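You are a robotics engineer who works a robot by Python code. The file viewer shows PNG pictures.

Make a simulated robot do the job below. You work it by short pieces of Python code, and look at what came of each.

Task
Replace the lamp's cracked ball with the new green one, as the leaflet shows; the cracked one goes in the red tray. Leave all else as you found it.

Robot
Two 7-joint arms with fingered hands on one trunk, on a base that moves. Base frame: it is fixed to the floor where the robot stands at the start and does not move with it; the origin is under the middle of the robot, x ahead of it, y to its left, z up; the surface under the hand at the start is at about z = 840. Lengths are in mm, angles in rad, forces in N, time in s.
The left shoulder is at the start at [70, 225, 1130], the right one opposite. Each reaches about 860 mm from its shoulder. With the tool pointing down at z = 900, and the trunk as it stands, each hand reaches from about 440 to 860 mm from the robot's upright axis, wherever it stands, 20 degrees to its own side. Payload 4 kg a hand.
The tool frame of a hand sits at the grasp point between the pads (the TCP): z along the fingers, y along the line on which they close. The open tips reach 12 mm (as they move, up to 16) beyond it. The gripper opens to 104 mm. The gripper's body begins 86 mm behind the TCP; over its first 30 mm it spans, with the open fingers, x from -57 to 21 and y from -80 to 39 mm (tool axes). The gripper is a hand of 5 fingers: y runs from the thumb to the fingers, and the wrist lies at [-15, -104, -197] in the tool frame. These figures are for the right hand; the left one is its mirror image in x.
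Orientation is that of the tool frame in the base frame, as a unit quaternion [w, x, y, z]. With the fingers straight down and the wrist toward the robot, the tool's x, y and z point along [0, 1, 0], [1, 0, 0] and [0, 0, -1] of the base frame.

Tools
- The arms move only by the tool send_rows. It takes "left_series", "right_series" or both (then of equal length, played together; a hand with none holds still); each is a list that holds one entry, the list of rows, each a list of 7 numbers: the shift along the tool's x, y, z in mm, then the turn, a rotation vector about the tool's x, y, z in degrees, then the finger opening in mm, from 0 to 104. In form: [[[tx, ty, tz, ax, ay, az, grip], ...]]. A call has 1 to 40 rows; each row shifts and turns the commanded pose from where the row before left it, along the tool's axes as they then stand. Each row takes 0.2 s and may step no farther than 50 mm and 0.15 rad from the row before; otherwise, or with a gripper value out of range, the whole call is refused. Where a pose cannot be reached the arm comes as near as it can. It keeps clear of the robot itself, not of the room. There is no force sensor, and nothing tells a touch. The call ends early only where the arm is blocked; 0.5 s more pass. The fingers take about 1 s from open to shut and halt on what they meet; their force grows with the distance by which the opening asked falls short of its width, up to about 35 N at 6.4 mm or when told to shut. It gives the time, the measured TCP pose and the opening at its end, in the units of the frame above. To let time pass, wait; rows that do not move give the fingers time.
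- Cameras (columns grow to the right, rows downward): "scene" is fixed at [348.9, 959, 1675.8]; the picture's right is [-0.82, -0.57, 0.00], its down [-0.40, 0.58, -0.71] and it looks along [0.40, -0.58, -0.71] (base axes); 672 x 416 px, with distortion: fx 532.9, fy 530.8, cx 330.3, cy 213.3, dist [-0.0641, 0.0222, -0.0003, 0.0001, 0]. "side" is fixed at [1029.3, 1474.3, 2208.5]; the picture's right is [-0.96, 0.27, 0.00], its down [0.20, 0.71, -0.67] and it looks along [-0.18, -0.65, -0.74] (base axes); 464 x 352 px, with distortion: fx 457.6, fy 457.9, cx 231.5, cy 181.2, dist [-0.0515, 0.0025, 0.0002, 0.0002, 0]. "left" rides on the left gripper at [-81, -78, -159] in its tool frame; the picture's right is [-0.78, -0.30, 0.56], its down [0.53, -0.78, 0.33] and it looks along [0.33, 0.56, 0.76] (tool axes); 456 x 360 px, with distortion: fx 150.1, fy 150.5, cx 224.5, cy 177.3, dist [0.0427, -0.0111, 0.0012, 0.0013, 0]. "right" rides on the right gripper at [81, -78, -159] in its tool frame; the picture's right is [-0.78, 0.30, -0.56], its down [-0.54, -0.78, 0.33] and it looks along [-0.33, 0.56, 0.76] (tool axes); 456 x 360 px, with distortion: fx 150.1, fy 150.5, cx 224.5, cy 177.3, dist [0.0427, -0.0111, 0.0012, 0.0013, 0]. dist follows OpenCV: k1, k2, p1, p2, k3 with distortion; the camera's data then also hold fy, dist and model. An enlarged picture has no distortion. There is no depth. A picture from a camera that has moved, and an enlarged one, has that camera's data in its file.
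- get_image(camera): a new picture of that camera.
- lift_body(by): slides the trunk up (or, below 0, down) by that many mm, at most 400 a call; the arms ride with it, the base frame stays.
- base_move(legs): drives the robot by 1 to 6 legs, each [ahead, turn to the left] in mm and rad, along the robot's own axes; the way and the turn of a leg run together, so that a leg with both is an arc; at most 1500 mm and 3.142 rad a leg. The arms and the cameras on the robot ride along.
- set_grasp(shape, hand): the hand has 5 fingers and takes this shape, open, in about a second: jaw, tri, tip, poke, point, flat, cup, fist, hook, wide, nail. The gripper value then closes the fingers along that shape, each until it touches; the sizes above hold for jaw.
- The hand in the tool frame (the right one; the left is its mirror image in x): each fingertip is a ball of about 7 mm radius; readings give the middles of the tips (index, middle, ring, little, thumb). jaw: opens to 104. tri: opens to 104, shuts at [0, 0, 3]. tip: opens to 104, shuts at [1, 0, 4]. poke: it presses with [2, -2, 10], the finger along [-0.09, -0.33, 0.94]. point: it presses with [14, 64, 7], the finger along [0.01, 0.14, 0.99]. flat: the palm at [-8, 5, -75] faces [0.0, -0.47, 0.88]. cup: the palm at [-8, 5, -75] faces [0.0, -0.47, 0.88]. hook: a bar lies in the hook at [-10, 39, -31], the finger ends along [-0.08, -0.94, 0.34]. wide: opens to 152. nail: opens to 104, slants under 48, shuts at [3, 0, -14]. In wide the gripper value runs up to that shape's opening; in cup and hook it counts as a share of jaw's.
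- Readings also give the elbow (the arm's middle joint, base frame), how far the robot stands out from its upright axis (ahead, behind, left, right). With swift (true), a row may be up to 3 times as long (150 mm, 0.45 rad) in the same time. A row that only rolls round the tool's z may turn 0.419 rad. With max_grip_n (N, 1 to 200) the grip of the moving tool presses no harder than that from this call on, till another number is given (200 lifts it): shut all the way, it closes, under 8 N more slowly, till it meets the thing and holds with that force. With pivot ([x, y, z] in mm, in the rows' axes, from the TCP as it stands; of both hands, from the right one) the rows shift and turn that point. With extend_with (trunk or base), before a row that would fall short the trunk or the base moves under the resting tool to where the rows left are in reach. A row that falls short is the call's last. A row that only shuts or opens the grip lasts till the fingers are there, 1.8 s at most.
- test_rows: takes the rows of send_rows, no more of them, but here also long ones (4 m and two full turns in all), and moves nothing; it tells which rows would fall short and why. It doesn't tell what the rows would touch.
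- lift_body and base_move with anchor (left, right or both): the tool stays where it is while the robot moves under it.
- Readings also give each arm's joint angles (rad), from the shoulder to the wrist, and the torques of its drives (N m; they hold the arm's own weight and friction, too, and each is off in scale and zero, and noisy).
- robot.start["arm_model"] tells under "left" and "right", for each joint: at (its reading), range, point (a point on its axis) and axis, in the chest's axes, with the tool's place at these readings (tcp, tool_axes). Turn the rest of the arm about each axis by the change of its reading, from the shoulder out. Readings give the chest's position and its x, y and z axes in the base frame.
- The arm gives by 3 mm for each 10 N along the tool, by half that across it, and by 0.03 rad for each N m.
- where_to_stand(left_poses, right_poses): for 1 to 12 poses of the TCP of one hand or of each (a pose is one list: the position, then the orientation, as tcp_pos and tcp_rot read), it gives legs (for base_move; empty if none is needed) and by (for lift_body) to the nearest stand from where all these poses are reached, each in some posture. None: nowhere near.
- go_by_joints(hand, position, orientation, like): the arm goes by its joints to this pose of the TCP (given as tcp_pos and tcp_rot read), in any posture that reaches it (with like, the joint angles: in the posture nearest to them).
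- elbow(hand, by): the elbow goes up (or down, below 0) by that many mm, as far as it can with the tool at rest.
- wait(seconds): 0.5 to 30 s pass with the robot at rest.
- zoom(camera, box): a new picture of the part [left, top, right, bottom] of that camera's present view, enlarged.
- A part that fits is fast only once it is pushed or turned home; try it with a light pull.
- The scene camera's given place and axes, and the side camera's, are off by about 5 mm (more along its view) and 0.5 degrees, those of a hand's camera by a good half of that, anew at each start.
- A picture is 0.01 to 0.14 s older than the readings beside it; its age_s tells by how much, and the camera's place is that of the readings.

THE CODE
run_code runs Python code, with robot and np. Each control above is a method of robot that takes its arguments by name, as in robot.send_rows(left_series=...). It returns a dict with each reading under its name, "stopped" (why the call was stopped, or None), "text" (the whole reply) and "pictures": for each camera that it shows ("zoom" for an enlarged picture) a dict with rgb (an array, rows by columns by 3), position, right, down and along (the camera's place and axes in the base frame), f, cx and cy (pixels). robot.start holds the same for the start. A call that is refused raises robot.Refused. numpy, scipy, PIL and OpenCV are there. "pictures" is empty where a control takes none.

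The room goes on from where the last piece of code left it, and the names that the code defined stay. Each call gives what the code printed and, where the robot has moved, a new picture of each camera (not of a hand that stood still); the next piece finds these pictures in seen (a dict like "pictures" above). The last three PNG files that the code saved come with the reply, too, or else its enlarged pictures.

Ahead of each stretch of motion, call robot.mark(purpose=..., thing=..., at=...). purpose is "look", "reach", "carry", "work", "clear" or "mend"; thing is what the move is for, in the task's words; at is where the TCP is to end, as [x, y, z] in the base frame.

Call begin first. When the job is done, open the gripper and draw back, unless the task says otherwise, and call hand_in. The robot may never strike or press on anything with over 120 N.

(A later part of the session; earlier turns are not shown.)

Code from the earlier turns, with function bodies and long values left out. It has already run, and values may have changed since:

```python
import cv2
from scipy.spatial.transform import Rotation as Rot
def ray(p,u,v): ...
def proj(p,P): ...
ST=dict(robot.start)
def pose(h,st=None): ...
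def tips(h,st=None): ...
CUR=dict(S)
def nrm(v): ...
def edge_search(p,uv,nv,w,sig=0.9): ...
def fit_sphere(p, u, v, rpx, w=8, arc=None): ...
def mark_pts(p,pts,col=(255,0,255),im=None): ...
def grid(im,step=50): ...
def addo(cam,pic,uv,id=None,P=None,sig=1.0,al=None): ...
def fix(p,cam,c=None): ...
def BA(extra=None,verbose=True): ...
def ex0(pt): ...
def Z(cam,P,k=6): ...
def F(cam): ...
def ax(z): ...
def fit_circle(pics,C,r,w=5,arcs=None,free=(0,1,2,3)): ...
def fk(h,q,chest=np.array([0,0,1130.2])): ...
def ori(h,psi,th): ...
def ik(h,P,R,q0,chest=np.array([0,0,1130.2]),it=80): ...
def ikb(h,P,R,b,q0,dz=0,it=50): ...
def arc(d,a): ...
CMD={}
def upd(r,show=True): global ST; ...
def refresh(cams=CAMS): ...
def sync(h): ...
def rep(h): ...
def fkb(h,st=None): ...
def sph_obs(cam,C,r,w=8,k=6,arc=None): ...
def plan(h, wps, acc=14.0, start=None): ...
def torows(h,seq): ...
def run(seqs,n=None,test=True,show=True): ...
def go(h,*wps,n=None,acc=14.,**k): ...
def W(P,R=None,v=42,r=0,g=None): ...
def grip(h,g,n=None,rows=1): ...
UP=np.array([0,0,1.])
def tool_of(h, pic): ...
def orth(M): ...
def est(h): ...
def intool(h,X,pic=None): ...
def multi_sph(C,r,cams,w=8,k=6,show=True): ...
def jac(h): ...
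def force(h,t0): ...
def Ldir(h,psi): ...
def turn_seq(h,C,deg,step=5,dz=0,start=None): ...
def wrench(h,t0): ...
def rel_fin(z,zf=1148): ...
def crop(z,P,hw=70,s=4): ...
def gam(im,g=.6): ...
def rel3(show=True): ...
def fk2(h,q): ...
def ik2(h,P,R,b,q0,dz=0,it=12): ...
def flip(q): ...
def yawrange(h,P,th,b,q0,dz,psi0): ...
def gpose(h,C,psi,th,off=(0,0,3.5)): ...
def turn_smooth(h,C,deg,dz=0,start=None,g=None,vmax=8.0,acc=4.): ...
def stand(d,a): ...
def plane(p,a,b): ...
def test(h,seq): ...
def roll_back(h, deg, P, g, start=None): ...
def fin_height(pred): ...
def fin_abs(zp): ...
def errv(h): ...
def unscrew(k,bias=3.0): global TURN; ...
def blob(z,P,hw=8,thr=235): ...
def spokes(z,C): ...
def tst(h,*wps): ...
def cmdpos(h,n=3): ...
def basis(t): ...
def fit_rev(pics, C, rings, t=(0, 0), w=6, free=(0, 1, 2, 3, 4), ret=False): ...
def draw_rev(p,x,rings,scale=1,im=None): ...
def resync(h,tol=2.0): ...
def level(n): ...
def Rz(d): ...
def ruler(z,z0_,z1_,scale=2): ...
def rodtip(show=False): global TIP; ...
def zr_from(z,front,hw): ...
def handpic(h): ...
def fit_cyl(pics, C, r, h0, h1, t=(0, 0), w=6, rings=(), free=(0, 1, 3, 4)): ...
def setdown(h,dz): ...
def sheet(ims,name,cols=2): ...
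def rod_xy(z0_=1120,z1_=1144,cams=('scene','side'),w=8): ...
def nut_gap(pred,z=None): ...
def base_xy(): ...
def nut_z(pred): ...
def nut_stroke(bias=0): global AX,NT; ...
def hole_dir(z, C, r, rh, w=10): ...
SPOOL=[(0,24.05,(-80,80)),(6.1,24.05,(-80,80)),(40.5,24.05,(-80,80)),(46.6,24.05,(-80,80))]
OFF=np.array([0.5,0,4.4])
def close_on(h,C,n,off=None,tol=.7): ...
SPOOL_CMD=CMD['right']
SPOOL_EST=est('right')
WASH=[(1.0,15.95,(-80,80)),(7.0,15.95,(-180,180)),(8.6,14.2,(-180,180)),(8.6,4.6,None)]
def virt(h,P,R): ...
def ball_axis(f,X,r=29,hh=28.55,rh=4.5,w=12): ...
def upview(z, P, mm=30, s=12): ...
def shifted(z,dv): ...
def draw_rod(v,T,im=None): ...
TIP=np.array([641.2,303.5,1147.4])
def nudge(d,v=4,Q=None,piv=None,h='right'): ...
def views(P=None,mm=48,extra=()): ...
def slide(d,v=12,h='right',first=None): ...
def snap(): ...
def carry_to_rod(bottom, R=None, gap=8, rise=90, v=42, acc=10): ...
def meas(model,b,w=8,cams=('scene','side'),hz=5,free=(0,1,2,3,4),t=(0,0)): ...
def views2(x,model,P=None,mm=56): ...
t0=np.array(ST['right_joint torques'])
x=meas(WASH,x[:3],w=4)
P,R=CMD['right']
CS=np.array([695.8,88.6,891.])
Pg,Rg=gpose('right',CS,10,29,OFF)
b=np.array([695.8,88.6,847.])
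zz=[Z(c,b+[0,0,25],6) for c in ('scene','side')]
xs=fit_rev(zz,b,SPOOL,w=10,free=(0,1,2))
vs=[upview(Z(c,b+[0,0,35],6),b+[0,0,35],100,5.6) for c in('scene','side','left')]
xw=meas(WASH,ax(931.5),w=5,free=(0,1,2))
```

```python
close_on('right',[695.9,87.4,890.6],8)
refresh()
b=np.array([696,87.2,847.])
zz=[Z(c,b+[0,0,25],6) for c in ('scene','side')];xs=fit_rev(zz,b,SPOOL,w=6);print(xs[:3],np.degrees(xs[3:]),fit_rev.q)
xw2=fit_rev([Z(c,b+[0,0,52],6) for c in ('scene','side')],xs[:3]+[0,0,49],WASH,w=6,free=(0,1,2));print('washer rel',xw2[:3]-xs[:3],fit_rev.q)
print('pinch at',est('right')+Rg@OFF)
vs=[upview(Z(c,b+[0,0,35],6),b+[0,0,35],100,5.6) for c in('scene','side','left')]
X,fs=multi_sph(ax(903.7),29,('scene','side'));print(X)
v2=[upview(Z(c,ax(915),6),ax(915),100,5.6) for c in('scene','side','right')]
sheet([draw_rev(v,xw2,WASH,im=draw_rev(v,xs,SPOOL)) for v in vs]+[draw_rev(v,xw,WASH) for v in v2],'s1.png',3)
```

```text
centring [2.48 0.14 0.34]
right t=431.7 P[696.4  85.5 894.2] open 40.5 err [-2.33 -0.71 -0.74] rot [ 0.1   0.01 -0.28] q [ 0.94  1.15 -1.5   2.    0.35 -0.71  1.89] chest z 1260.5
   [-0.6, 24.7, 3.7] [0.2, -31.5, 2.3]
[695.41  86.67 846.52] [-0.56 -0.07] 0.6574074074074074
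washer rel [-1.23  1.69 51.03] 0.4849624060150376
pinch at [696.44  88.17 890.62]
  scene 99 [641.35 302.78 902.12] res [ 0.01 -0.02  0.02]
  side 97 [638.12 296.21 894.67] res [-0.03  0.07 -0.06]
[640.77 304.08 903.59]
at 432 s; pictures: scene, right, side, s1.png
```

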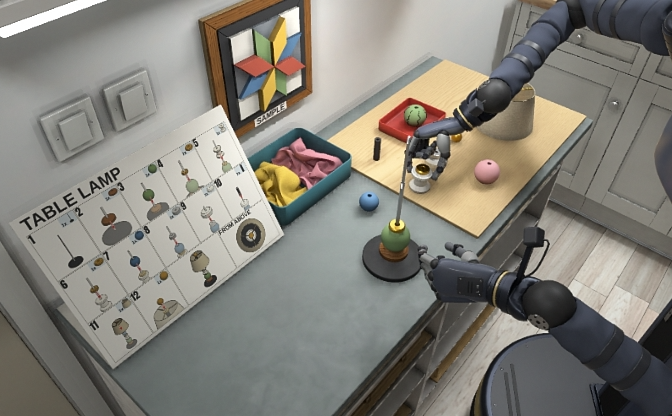

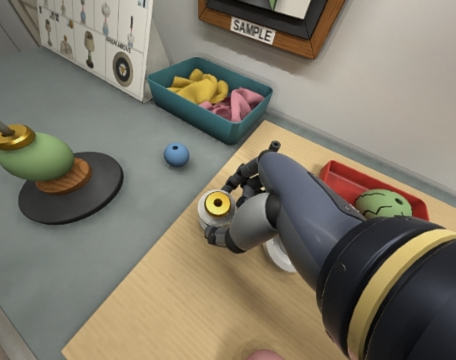

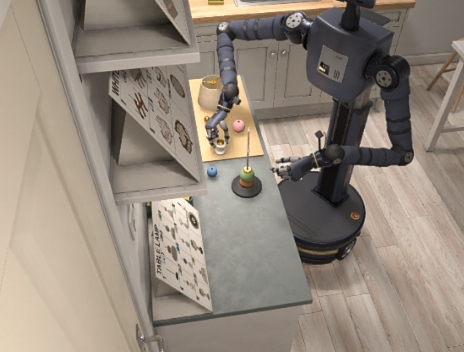

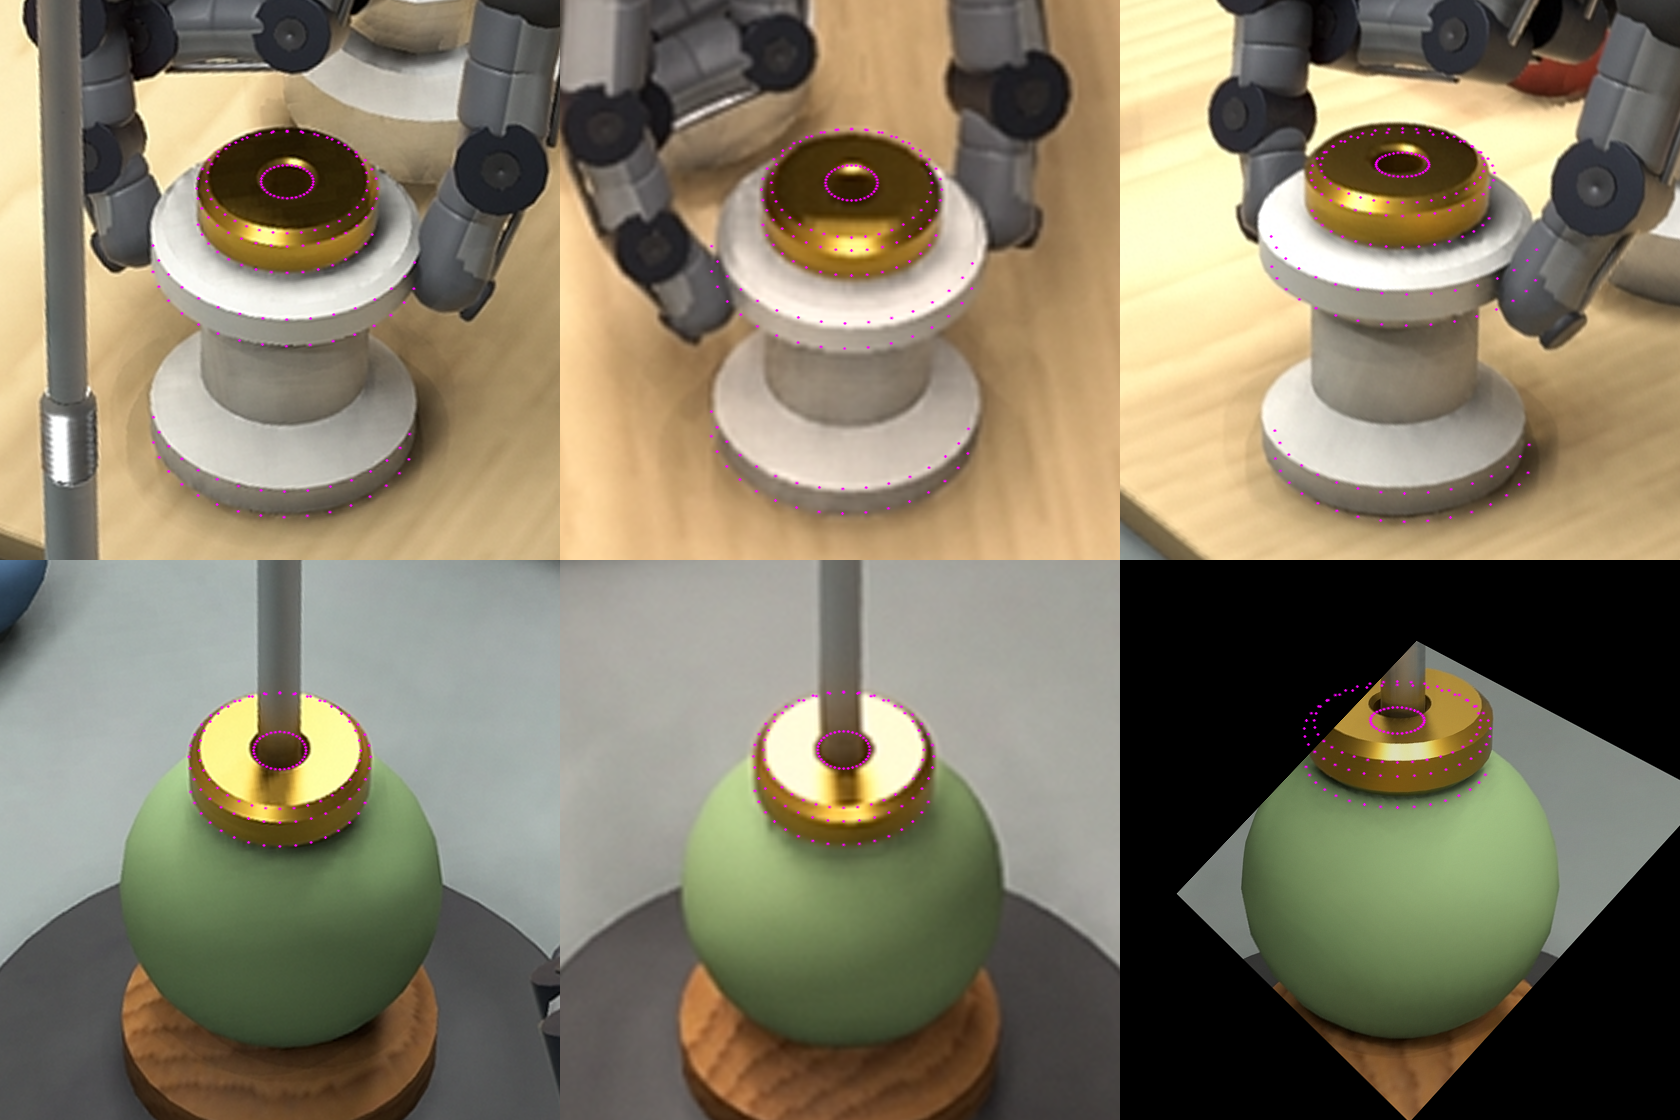

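```python
robot.mark(purpose='carry',thing='white spool with upper washer',at=[641,301,989])
b=carry_to_rod([695.6,86.9,847.0],gap=9,v=36,acc=7)
print(b-TIP)
x=meas(SPOOL,b,hz=25,w=12)
x=meas(SPOOL,x[:3],hz=25,w=6,t=x[3:])
vs=[upview(Z(c,TIP+[0,0,30],6),TIP+[0,0,30],90,6.2) for c in('scene','side','left')]
sheet([draw_rod(v,TIP,draw_rev(v,x,SPOOL+[(0,5,None)])) for v in vs],'s1.png',3)
print(ST['right_fingertips'])
```

```text
right t=435.9 P[ 640.6  303.3 1201.3] open 35.3 err [-0.38  0.06 -2.33] rot [ 0.01  0.08 -0.26] q [ 1.66  0.52 -1.34  1.89  1.02 -1.45  1.85] chest z 1260.4
[-2.05  1.03  7.95]
part [ 2.08 -3.64  9.7 ] tilt [-4.26  5.5 ] q 0.60
part [ 5.37 -2.79 11.66] tilt [-7.9   6.46] q 0.57
[[-0.3, 21.0, 3.6], [-8.3, -1.7, -58.9], [-25.5, -4.3, -64.7], [-36.3, -5.2, -71.4], [-0.9, -28.3, 1.6]]
at 436 s; pictures: scene, right, side, s1.png
```

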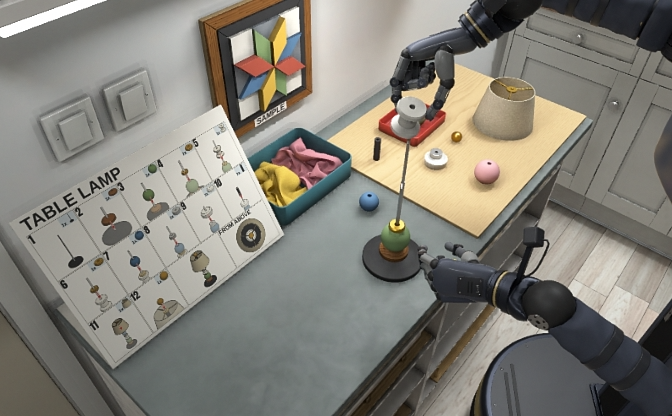

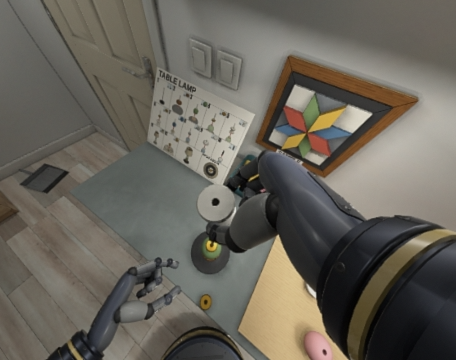

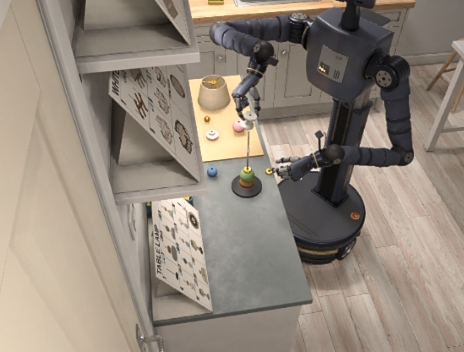

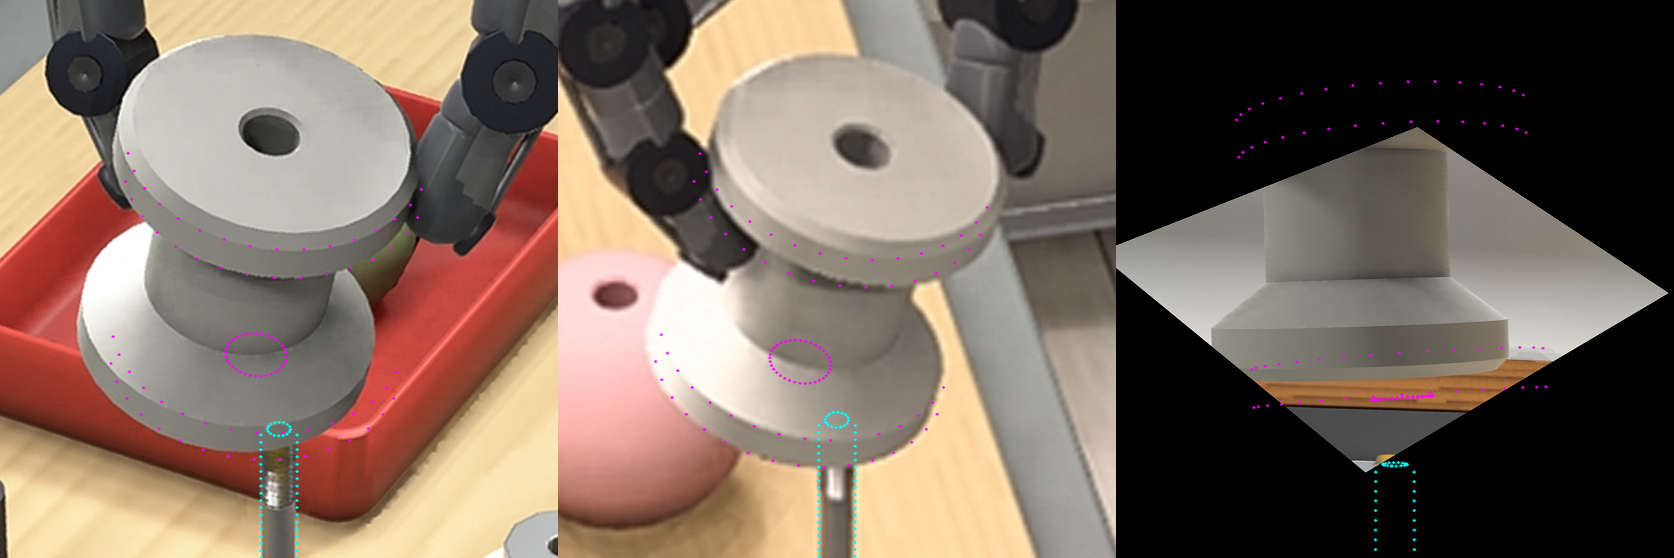

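```python
refresh()
def onplane(cam,u,v,z):
    p=fix(CUR[cam],cam);o,d=ray(p,u,v);return o+d*(z-o[2])/d[2]
for c,uv in (('side',(269,171)),('right',(206,301))):
    print(c,onplane(c,*uv,843))
Pw=onplane('side',269,171,843)
ims=[]
for c in ('side','right','left','scene'):
    try:
        ims.append(upview(Z(c,Pw,4),Pw,160,3.5)['rgb'])
    except Exception as e: print(c,e)
sheet(ims,'s1.png',2)
sheet([CUR['left']['rgb'],CUR['right']['rgb']],'s2.png',2)
x=meas(SPOOL,TIP+[10,0,14],hz=25,w=12,t=np.radians([-15,5]))
x=meas(SPOOL,x[:3],hz=25,w=6,t=x[3:])
vs=[upview(Z(c,TIP+[0,0,30],6),TIP+[0,0,30],90,6.2) for c in('scene','side','right')]
sheet([draw_rod(v,TIP,draw_rev(v,x,SPOOL+[(0,5,None),(48.6,5,None)])) for v in vs],'s3.png',3)
```

```text
side [528.68 251.72 843.  ]
right [528.9  254.37 843.  ]
part [ 8.78  2.25 16.41] tilt [-13.45   6.34] q 0.96
part [ 8.73  2.25 16.35] tilt [-13.43   6.31] q 0.96
at 436 s; pictures: s1.png, s2.png, s3.png
```

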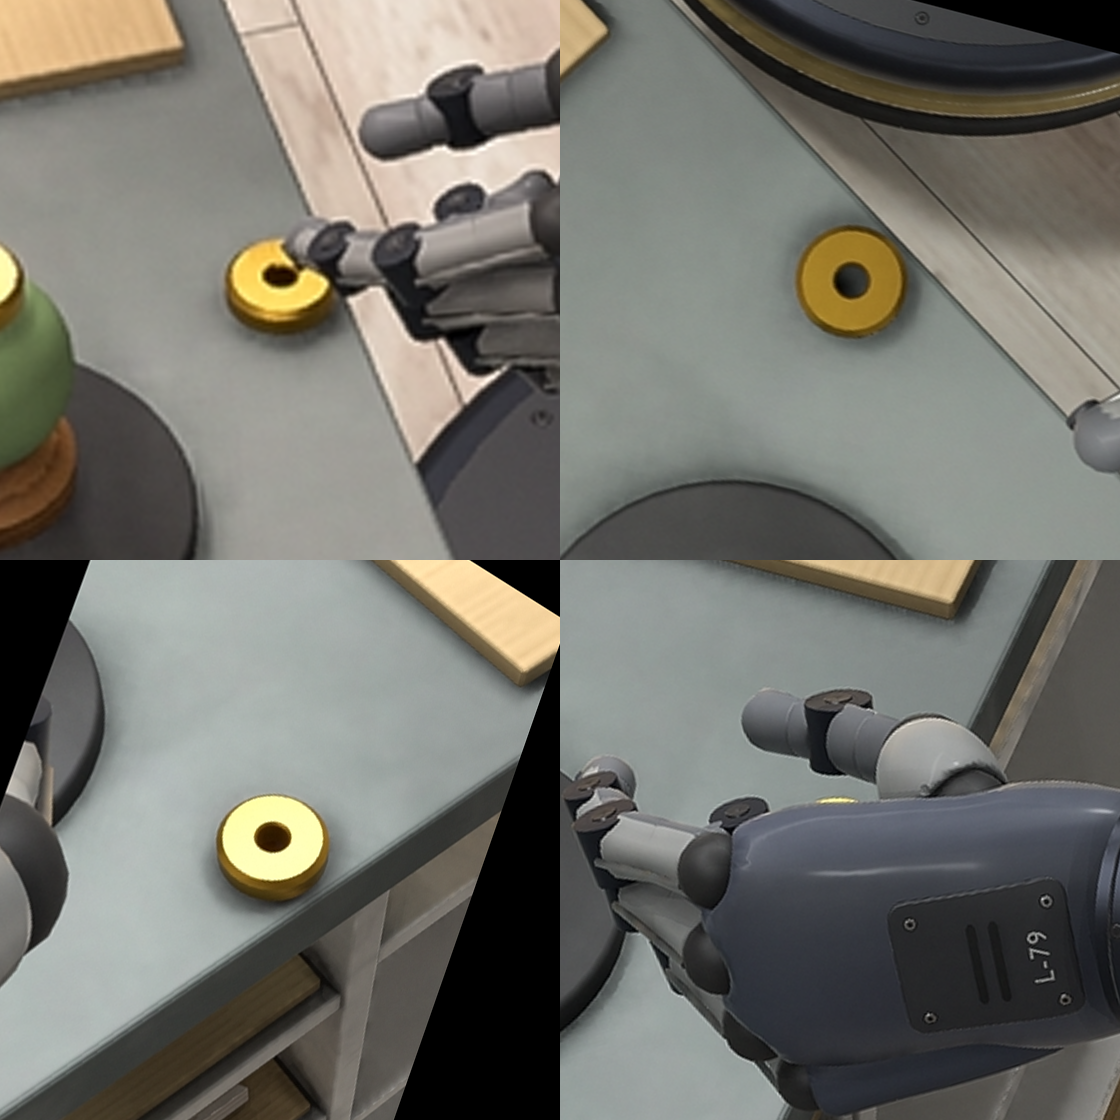

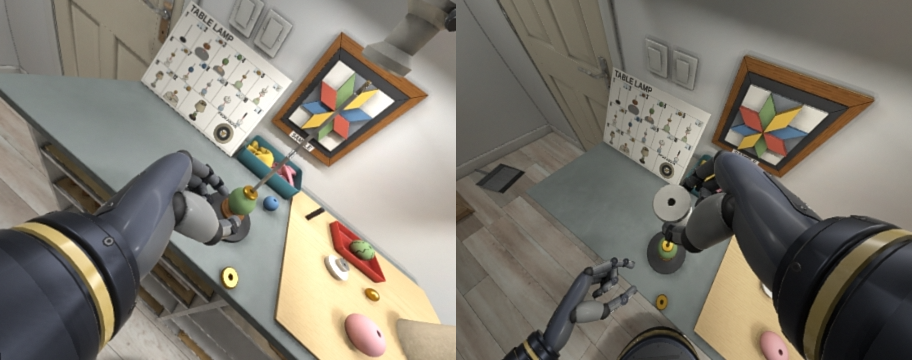

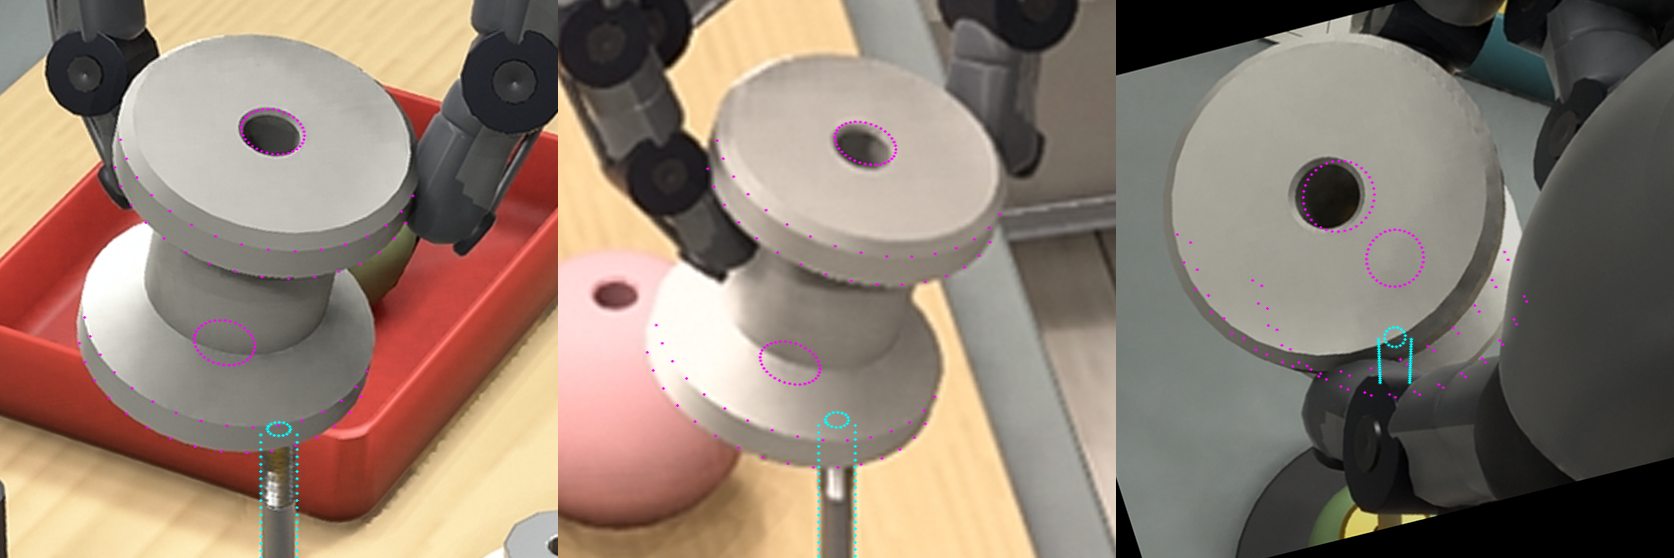

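```python
a_,b_,n_=basis(x[3:5]);Q=level(n_);print(n_)
P,R=CMD['right'];piv=x[:3].copy();d=TIP+[0,0,8]-piv
P1=piv+Q@(P-piv)+d;R1=Q@R
s=plan('right',[W(P1,R1,v=14)],acc=6)
s2=s+plan('right',[W(P1-[0,0,216],R1,v=25)],start=(P1,R1))
print(len(s),test('right',s2))
robot.mark(purpose='mend',thing='white spool',at=list(P1))
run({'right':s})
refresh()
x=meas(SPOOL,TIP+[0,0,8],hz=25,w=12)
x=meas(SPOOL,x[:3],hz=25,w=6,t=x[3:])
vs=[upview(Z(c,TIP+[0,0,25],6),TIP+[0,0,25],90,6.2) for c in('scene','side','left')]
sheet([draw_rod(v,TIP,draw_rev(v,x,SPOOL+[(0,5,None),(48.6,5,None)])) for v in vs],'s1.png',3)
print(ST['right_fingertips'])
```

```text
[-0.23  0.11  0.97]
8 every row is in reach
right t=437.9 P[ 642.6  297.8 1196.7] open 32.6 err [1.1  1.16 0.94] rot [-0.01 -0.18 -0.29] q [ 1.56  0.6  -1.24  1.85  1.16 -1.34  1.85] chest z 1260.4
part [2.42 1.34 8.79] tilt [-1.92 -0.46] q 0.95
part [2.51 1.13 8.56] tilt [-1.92 -0.52] q 0.94
[[0.9, 20.7, 3.7], [-8.3, -1.7, -58.9], [-25.5, -4.3, -64.7], [-36.3, -5.2, -71.4], [-1.3, -27.8, 2.9]]
at 438 s; pictures: scene, right, side, s1.png
```

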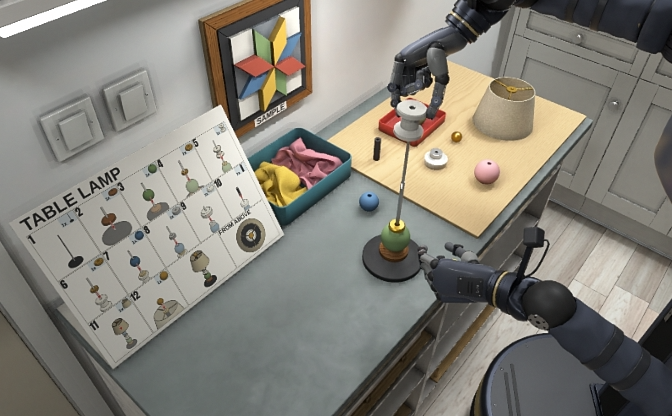

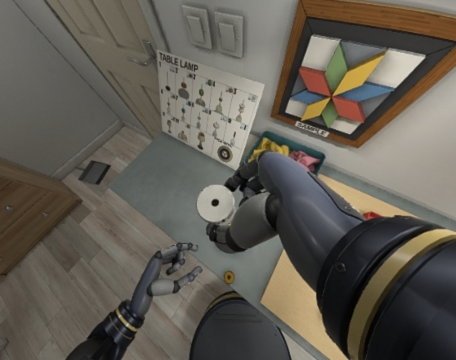

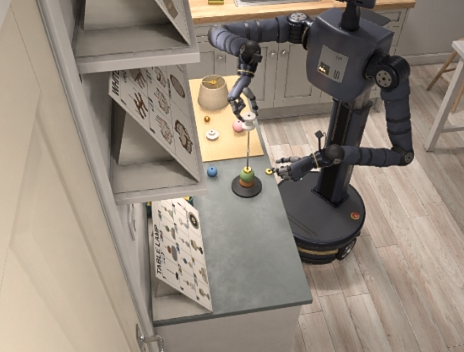

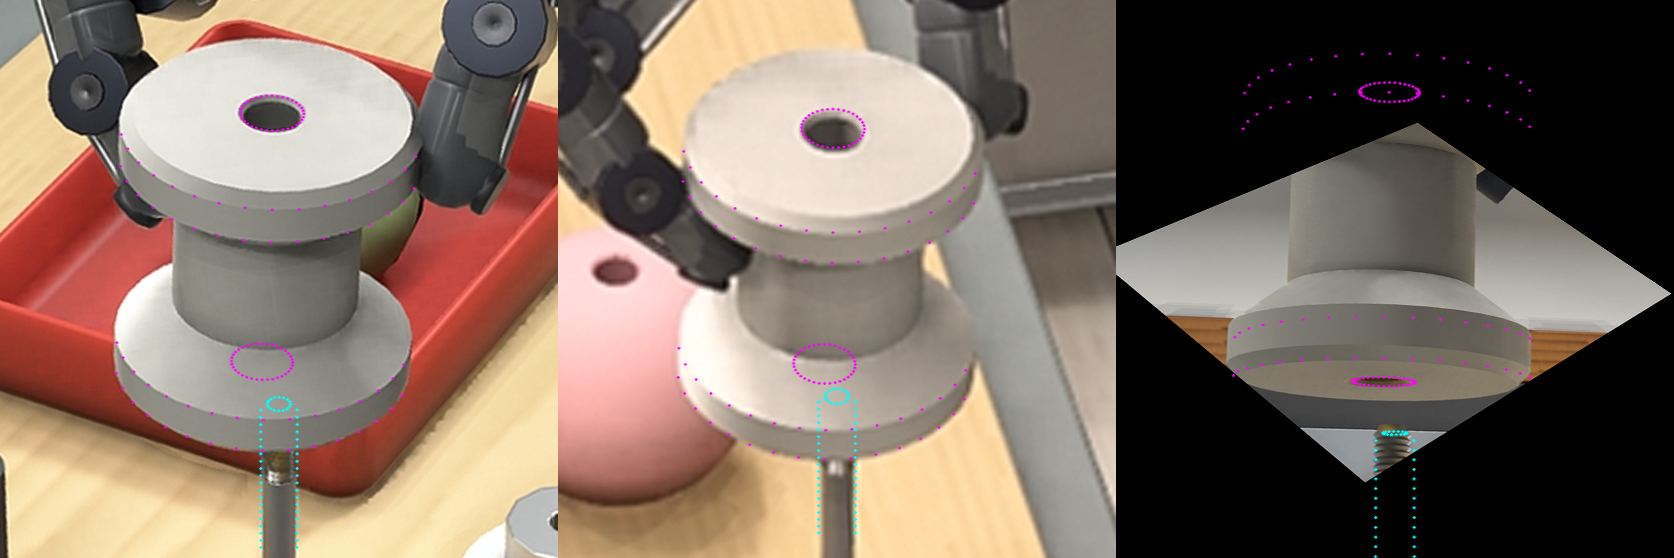

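```python
robot.mark(purpose='carry',thing='white spool',at=[640,297,980])
nudge([-2.6,-1.2,-5.8],Q=level(basis(x[3:5])[2]),piv=x[:3])
refresh()
x=meas(SPOOL,TIP+[0,0,3],hz=25,w=8)
vs=[upview(Z(c,TIP+[0,0,15],6),TIP+[0,0,15],80,7) for c in('scene','side','left')]
sheet([draw_rod(v,TIP,draw_rev(v,x,SPOOL+[(0,5,None),(48.6,5,None)])) for v in vs],'s1.png',3)
print(ST['right_fingertips'])
```

```text
err [ 0.64  1.3  -0.51]
part [-0.34 -0.3   2.78] tilt [0.84 0.81] q 0.93
[[0.0, 21.4, 5.5], [-8.3, -1.7, -58.9], [-25.5, -4.3, -64.7], [-36.3, -5.2, -71.4], [-0.3, -28.0, 2.8]]
at 439 s; pictures: scene, right, side, s1.png
```

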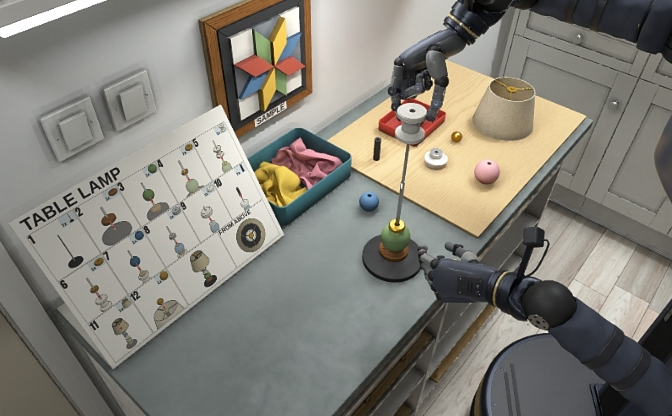

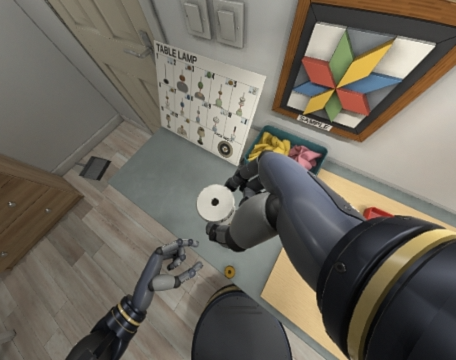

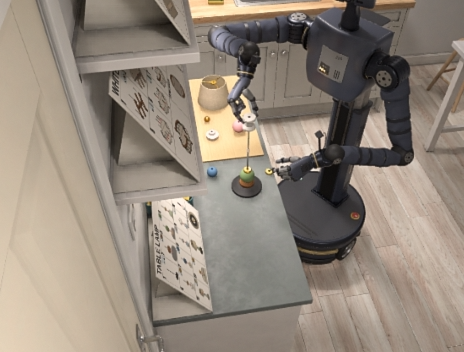

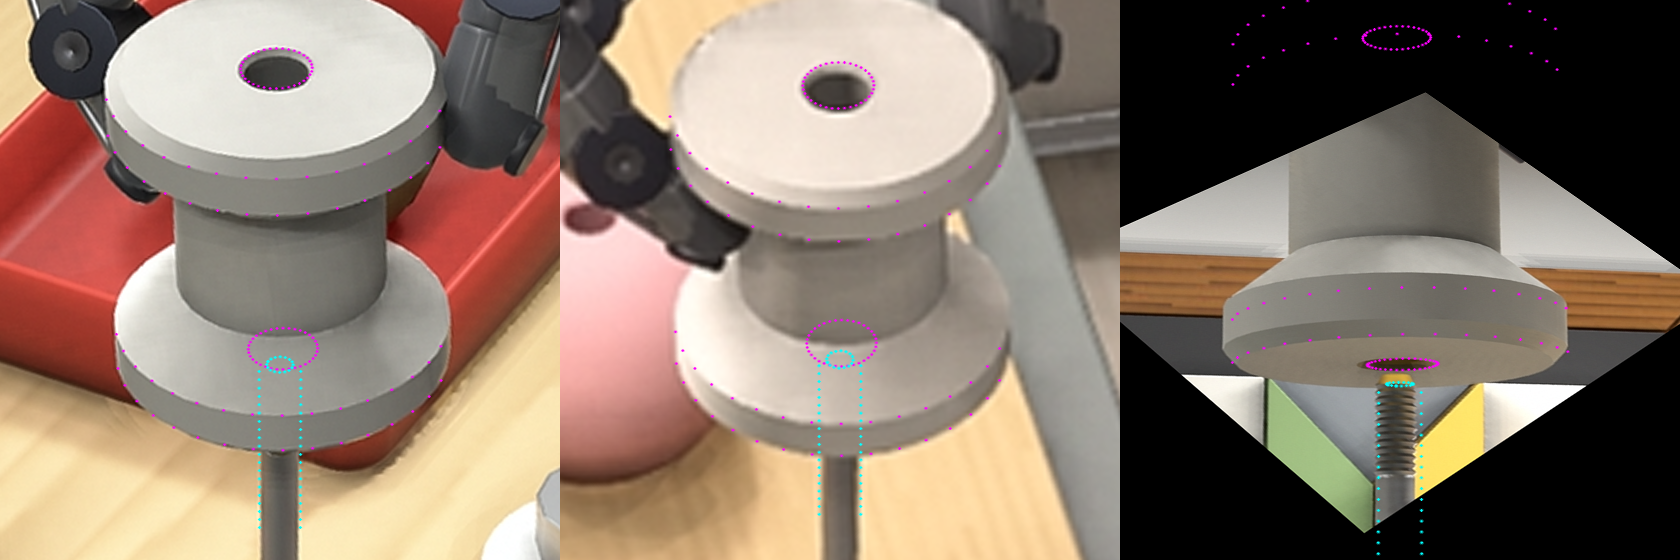

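```python
slide([-.4,0,-92],v=15,first=8)
refresh();x=meas(SPOOL,ax(1058),hz=25);print(rod_xy(1120,1144)[:2],base_xy())
vs=[upview(Z(c,ax(1085),6),ax(1085),100,5.6) for c in('scene','side','left')]
sheet([draw_rev(v,x,SPOOL) for v in vs],'s1.png',3)
```

```text
err [ 0.39  0.86 -0.35] dF [-1.56 -2.91  0.9 ] z 1097.2
part [ -1.52  -0.38 -88.96] tilt [1.1  1.12] q 0.96
(array([641.09, 303.65]), np.float64(0.59)) [641.14 303.98]
at 441 s; pictures: scene, right, side, s1.png
```

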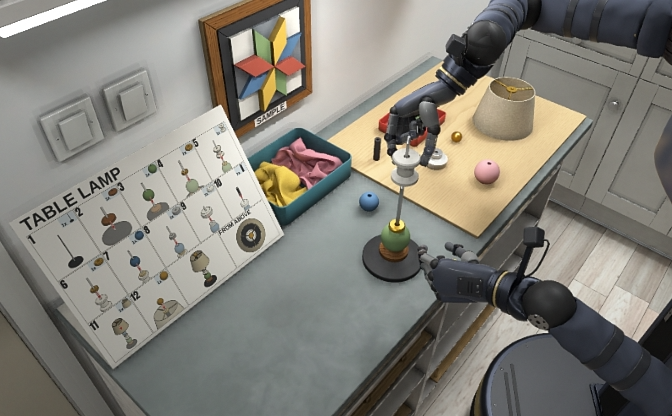

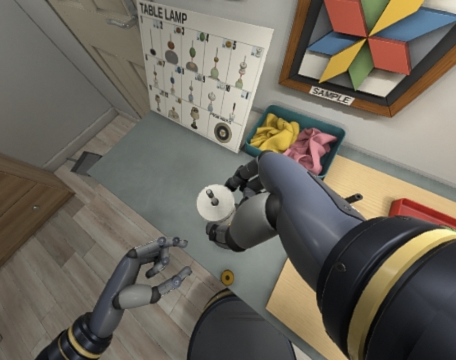

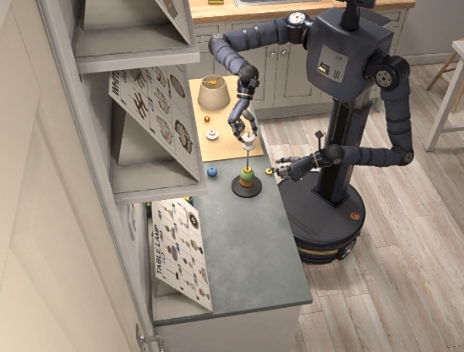

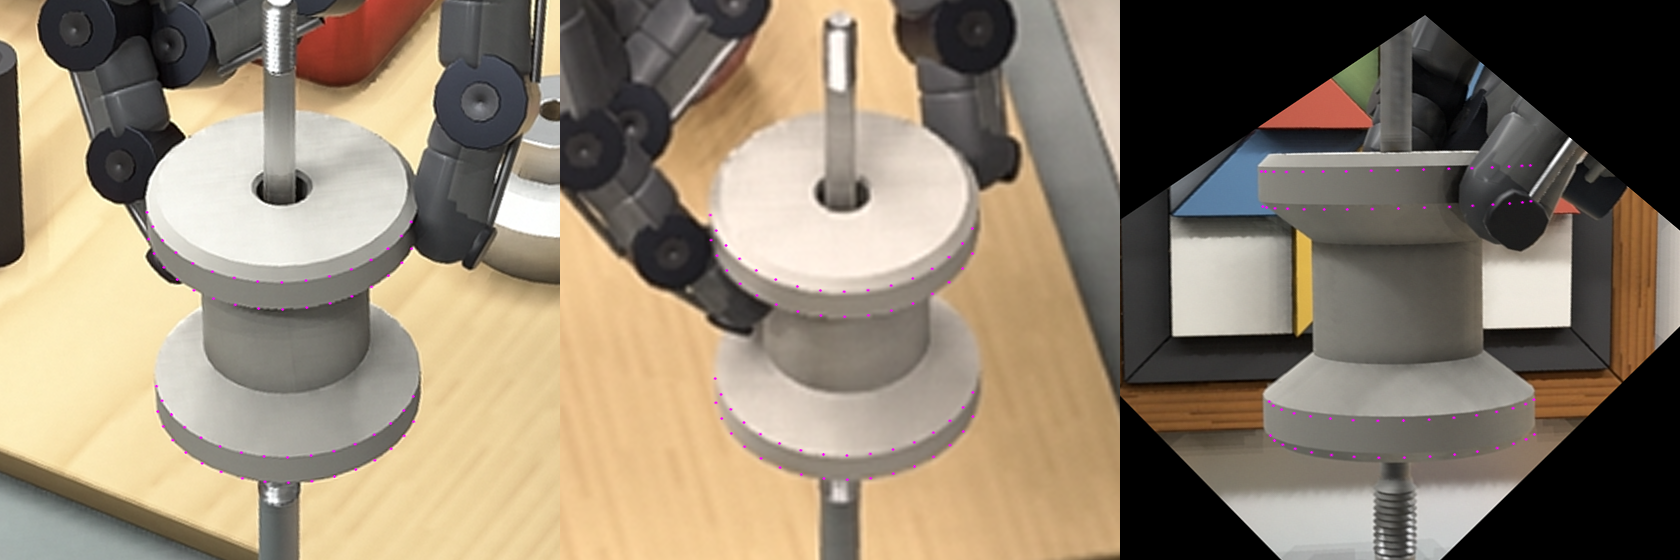

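```python
P,R=CMD['right'];t0=np.array(ST['right_joint torques'])
Q=level(basis(x[3:5]*.8)[2]);piv=x[:3];P1=piv+Q@(P-piv)+[1.3,.4,0];R1=Q@R
go('right',W(P1+[0,0,-5],R1,v=4,r=2),W(P1+[0,0,-22],R1,v=6,r=4),W(P1+[0,0,-110],R1,v=14,r=3),W(P1+[0,0,-116.5],R1,v=3),acc=6,show=False)
print(errv('right'),force('right',t0)[0])
refresh();x=meas(SPOOL,ax(941.5),hz=25);print(rod_xy(1100,1144)[:2],base_xy())
vs=[upview(Z(c,ax(960),6),ax(960),100,5.6) for c in('scene','side','left')]
sheet([draw_rev(v,x,SPOOL) for v in vs],'s1.png',3)
```

```text
[-0.21  1.11 -0.04] [-3.04 -5.77  1.66]
part [  -0.06   -0.85 -206.46] tilt [-0.13  0.47] q 0.97
(array([641.13, 303.7 ]), np.float64(0.67)) [641.14 303.98]
at 444 s; pictures: scene, right, side, s1.png
```

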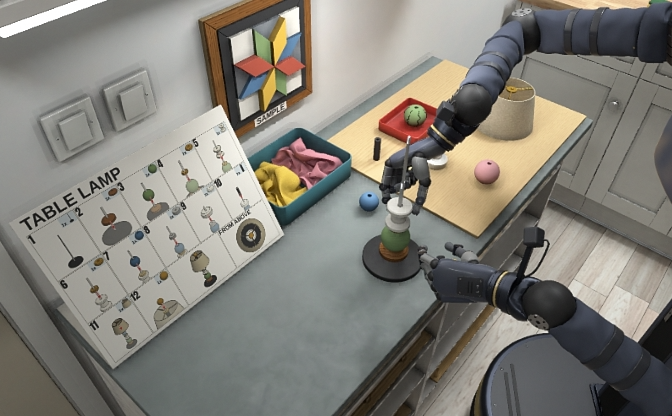

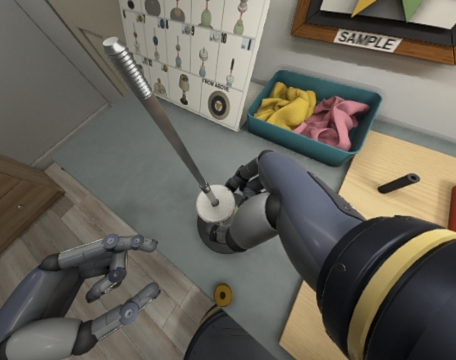

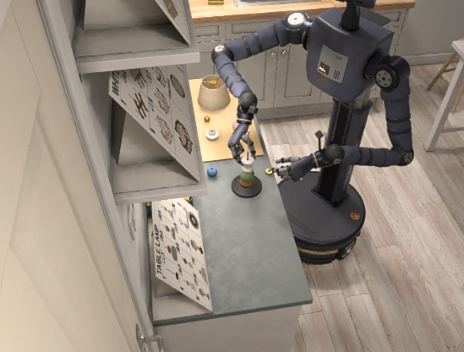

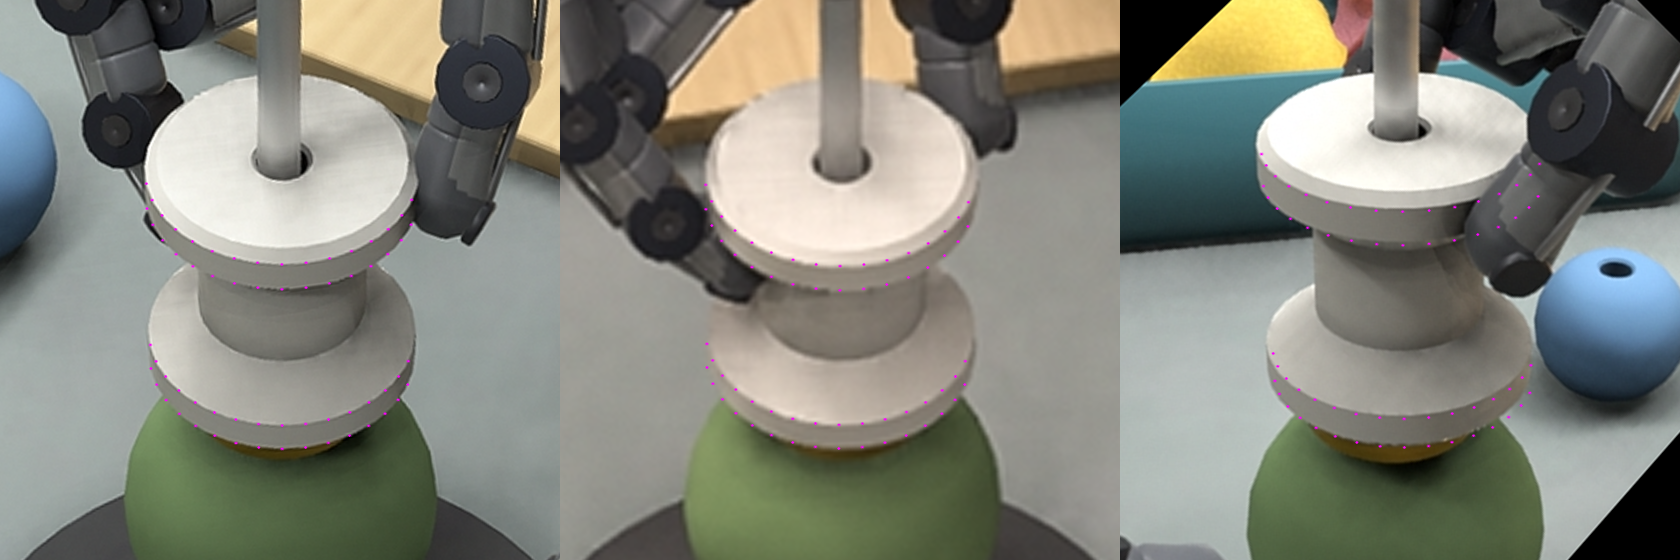

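```python
b=np.array([528.8,252.5,837.6])
for cams in (('side',),('left',),('right',),('side','left','right')):
    zz=[Z(c,b+[0,0,4],6) for c in cams];xw=fit_rev(zz,b,WASH,w=12,free=(0,1) if len(cams)==1 else (0,1,2));print(cams,xw[:3],fit_rev.q)
def ortho(p,C,mm,s,z):
    N=int(mm*s);g=(np.arange(N)-N/2+.5)/s;X,Y=np.meshgrid(g,g)
    Pw=np.c_[C[0]-Y.ravel(),C[1]-X.ravel(),np.full(N*N,z)];uv=proj(p,Pw).astype(np.float32)
    return cv2.remap(p['rgb'].astype(np.uint8),uv[:,0].reshape(N,N),uv[:,1].reshape(N,N),cv2.INTER_CUBIC)
ims=[]
for c in('side','left','right'):
    im=ortho(Z(c,b,3),b,100,5.6,837.6)
    for k in range(-50,51,10): cv2.line(im,(0,int(280+k*5.6)),(12,int(280+k*5.6)),(255,0,0),1)
    cv2.circle(im,(280,280),int(16*5.6),(255,0,255),1);ims.append(im)
vs=[upview(Z(c,b,6),b+[0,0,4],50,11.2) for c in('side','left','right')]
sheet(ims+[draw_rev(v,xw,WASH) for v in vs],'s1.png',3)
def tiltx(R,deg): # thumb side down by deg, about the level axis across the pinch
    a=nrm(np.cross(R[:,1],UP));return Rot.from_rotvec(a*np.radians(deg)).as_matrix()@R
Rw=tiltx(ori('right',5,28),6);print(Rw)
Pw=np.array([527.5,252.5,846])-Rw@OFF
P,R=CMD['right']
s=plan('right',[W(P+Ldir('right',10)*36+UP*20,R,v=18,r=20,g=76),W(Pw-Rw[:,2]*75+[15,0,0],Rw,v=42,r=40,g=54),W(Pw+UP*12,Rw,v=14)],acc=12)
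print(len(s),test('right',s+plan('right',[W(Pw,Rw)],start=s[-1][:2])))
```

```text
('side',) [529.23 253.84 837.6 ] 0.7671568627450981
('left',) [528.92 253.75 837.6 ] 0.5378973105134475
('right',) [528.32 254.85 837.6 ] 0.7772397094430993
('side', 'left', 'right') [528.64 254.74 838.81] 0.5159183673469387
[[-0.13  0.99  0.05]
 [ 0.88  0.09  0.48]
 [ 0.47  0.1  -0.88]]
11 every row is in reach
at 444 s; pictures: scene, side, s1.png
```

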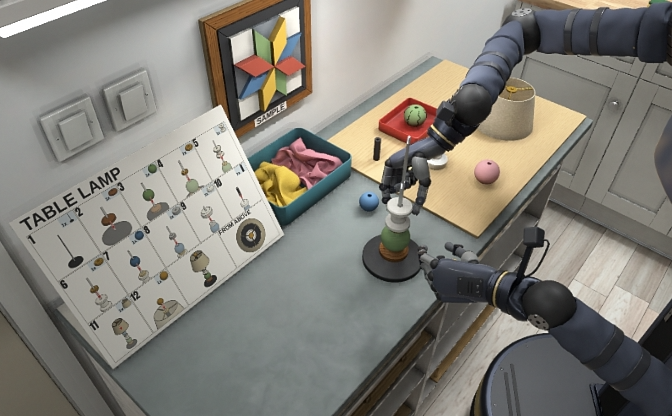

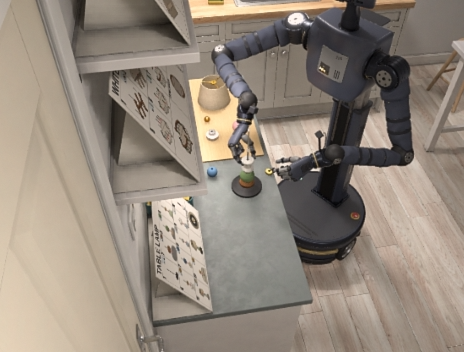

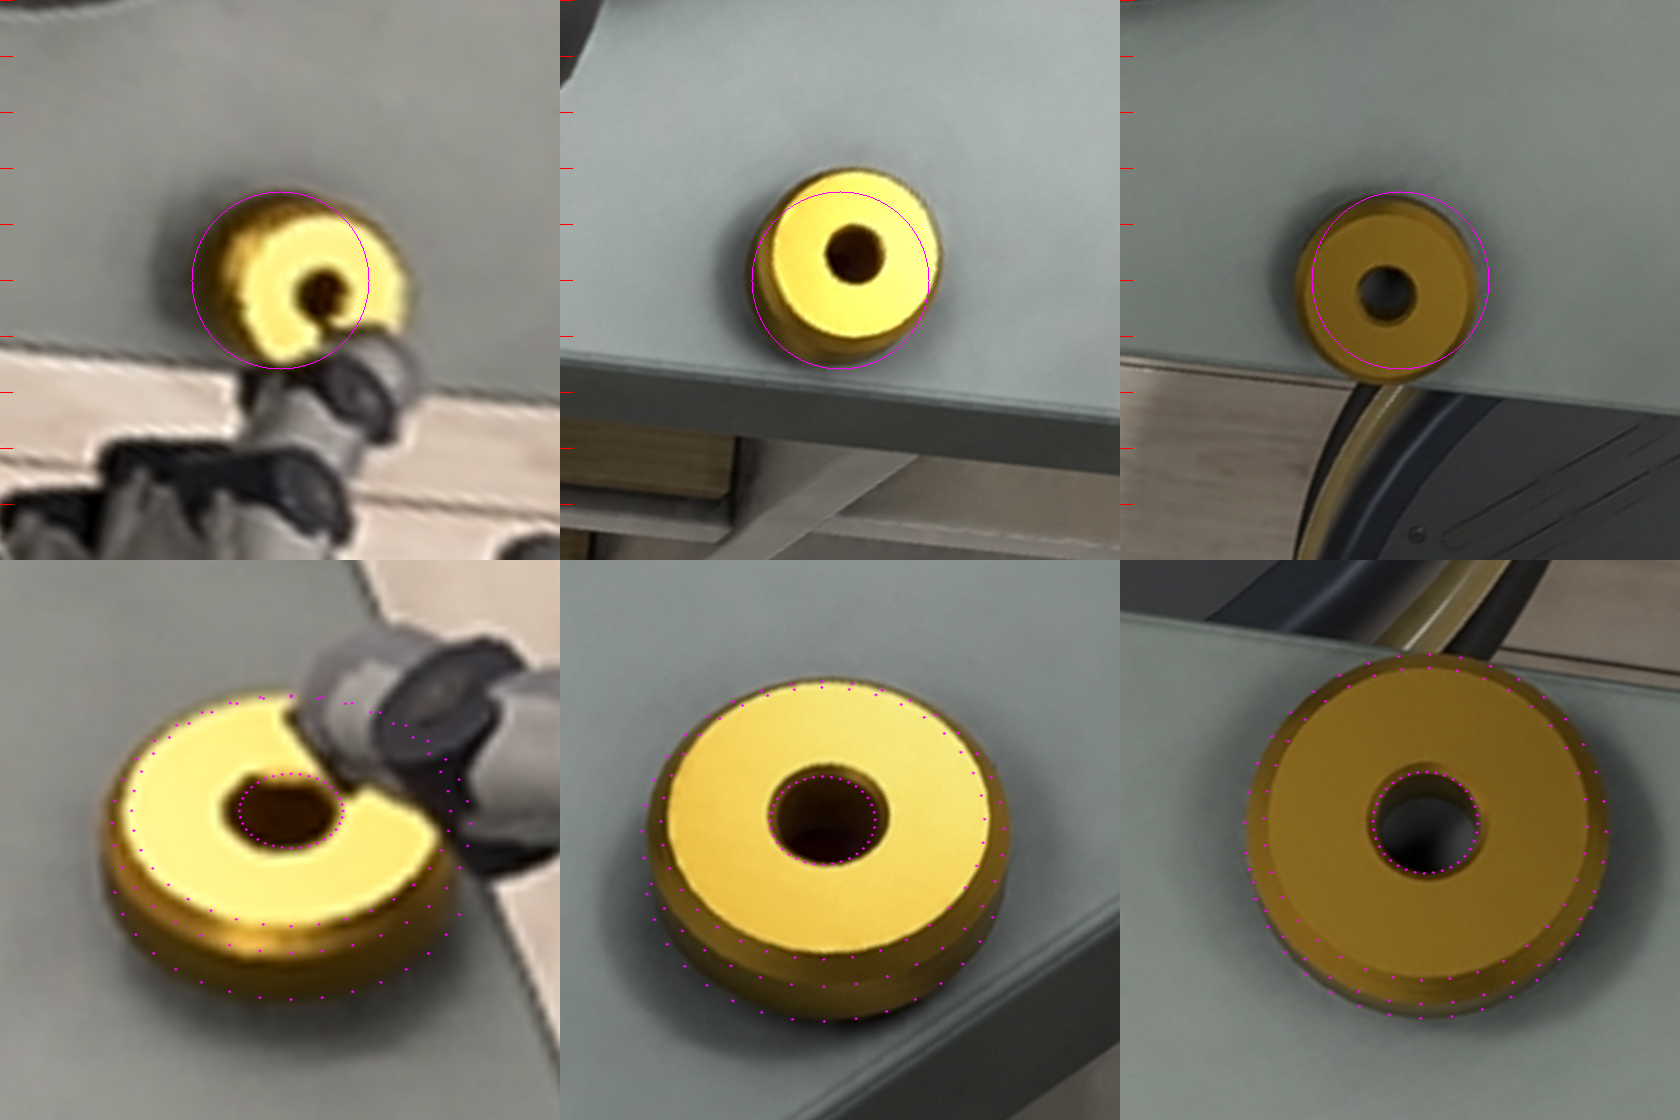

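```python
resync('right')
P,R=CMD['right']
robot.mark(purpose='clear',thing='white spool',at=list(P+Ldir('right',10)*40+UP*20))
run({'right':[(P,R,76)]},test=False,show=False)
Rw=tiltx(ori('right',2,28),6)
CW=np.array([527.3,254.6,846.]);Pw=CW-Rw@OFF
robot.mark(purpose='mend',thing='upper brass washer (fallen on the counter)',at=list(Pw))
go('right',W(P+Ldir('right',10)*48+UP*16,R,v=18,r=22,g=76),W(Pw-Rw[:,2]*75+[15,0,0],Rw,v=36,r=40,g=48),W(Pw+UP*22,Rw,v=14,r=8),W(Pw+UP*10,Rw,v=7),acc=10)
refresh()
T=tips('right');print('index',T[0],'thumb',T[4],'est-pose',est('right')-pose('right')[0])
def draw_tips(v,T,im=None,r=7):
    im=v['rgb'].copy() if im is None else im
    for t in T:
        u=proj(v,t);L=np.linalg.norm(t-v['position']);cv2.circle(im,(int(u[0]*16),int(u[1]*16)),int(16*r*v['f']/L),(0,255,0),1,cv2.LINE_AA,4)
    return im
b=np.array([528.7,254.6,838.5])
vs=[upview(Z(c,b+[0,0,10],6),b+[0,0,10],90,6.2) for c in('side','left','right')]
sheet([draw_tips(v,T[[0,4]],draw_rev(v,np.r_[b,0,0],WASH)) for v in vs],'s1.png',3)
x=meas(SPOOL,ax(941.5),hz=25)
```

```text
right t=448.5 P[528.6 252.2 859.2] open 47.6 err [ 1.59  0.12 -0.43] rot [ 0.1  -0.04  0.1 ] q [ 0.89  0.45 -1.73  2.01 -0.07 -1.54  2.33] chest z 1258.1
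index [559.7  255.31 859.  ] thumb [496.93 252.37 853.14] est-pose [0.03 0.66 0.01]
part [  -0.05   -0.89 -206.44] tilt [-0.15  0.4 ] q 0.98
at 448 s; pictures: scene, right, side, s1.png
```

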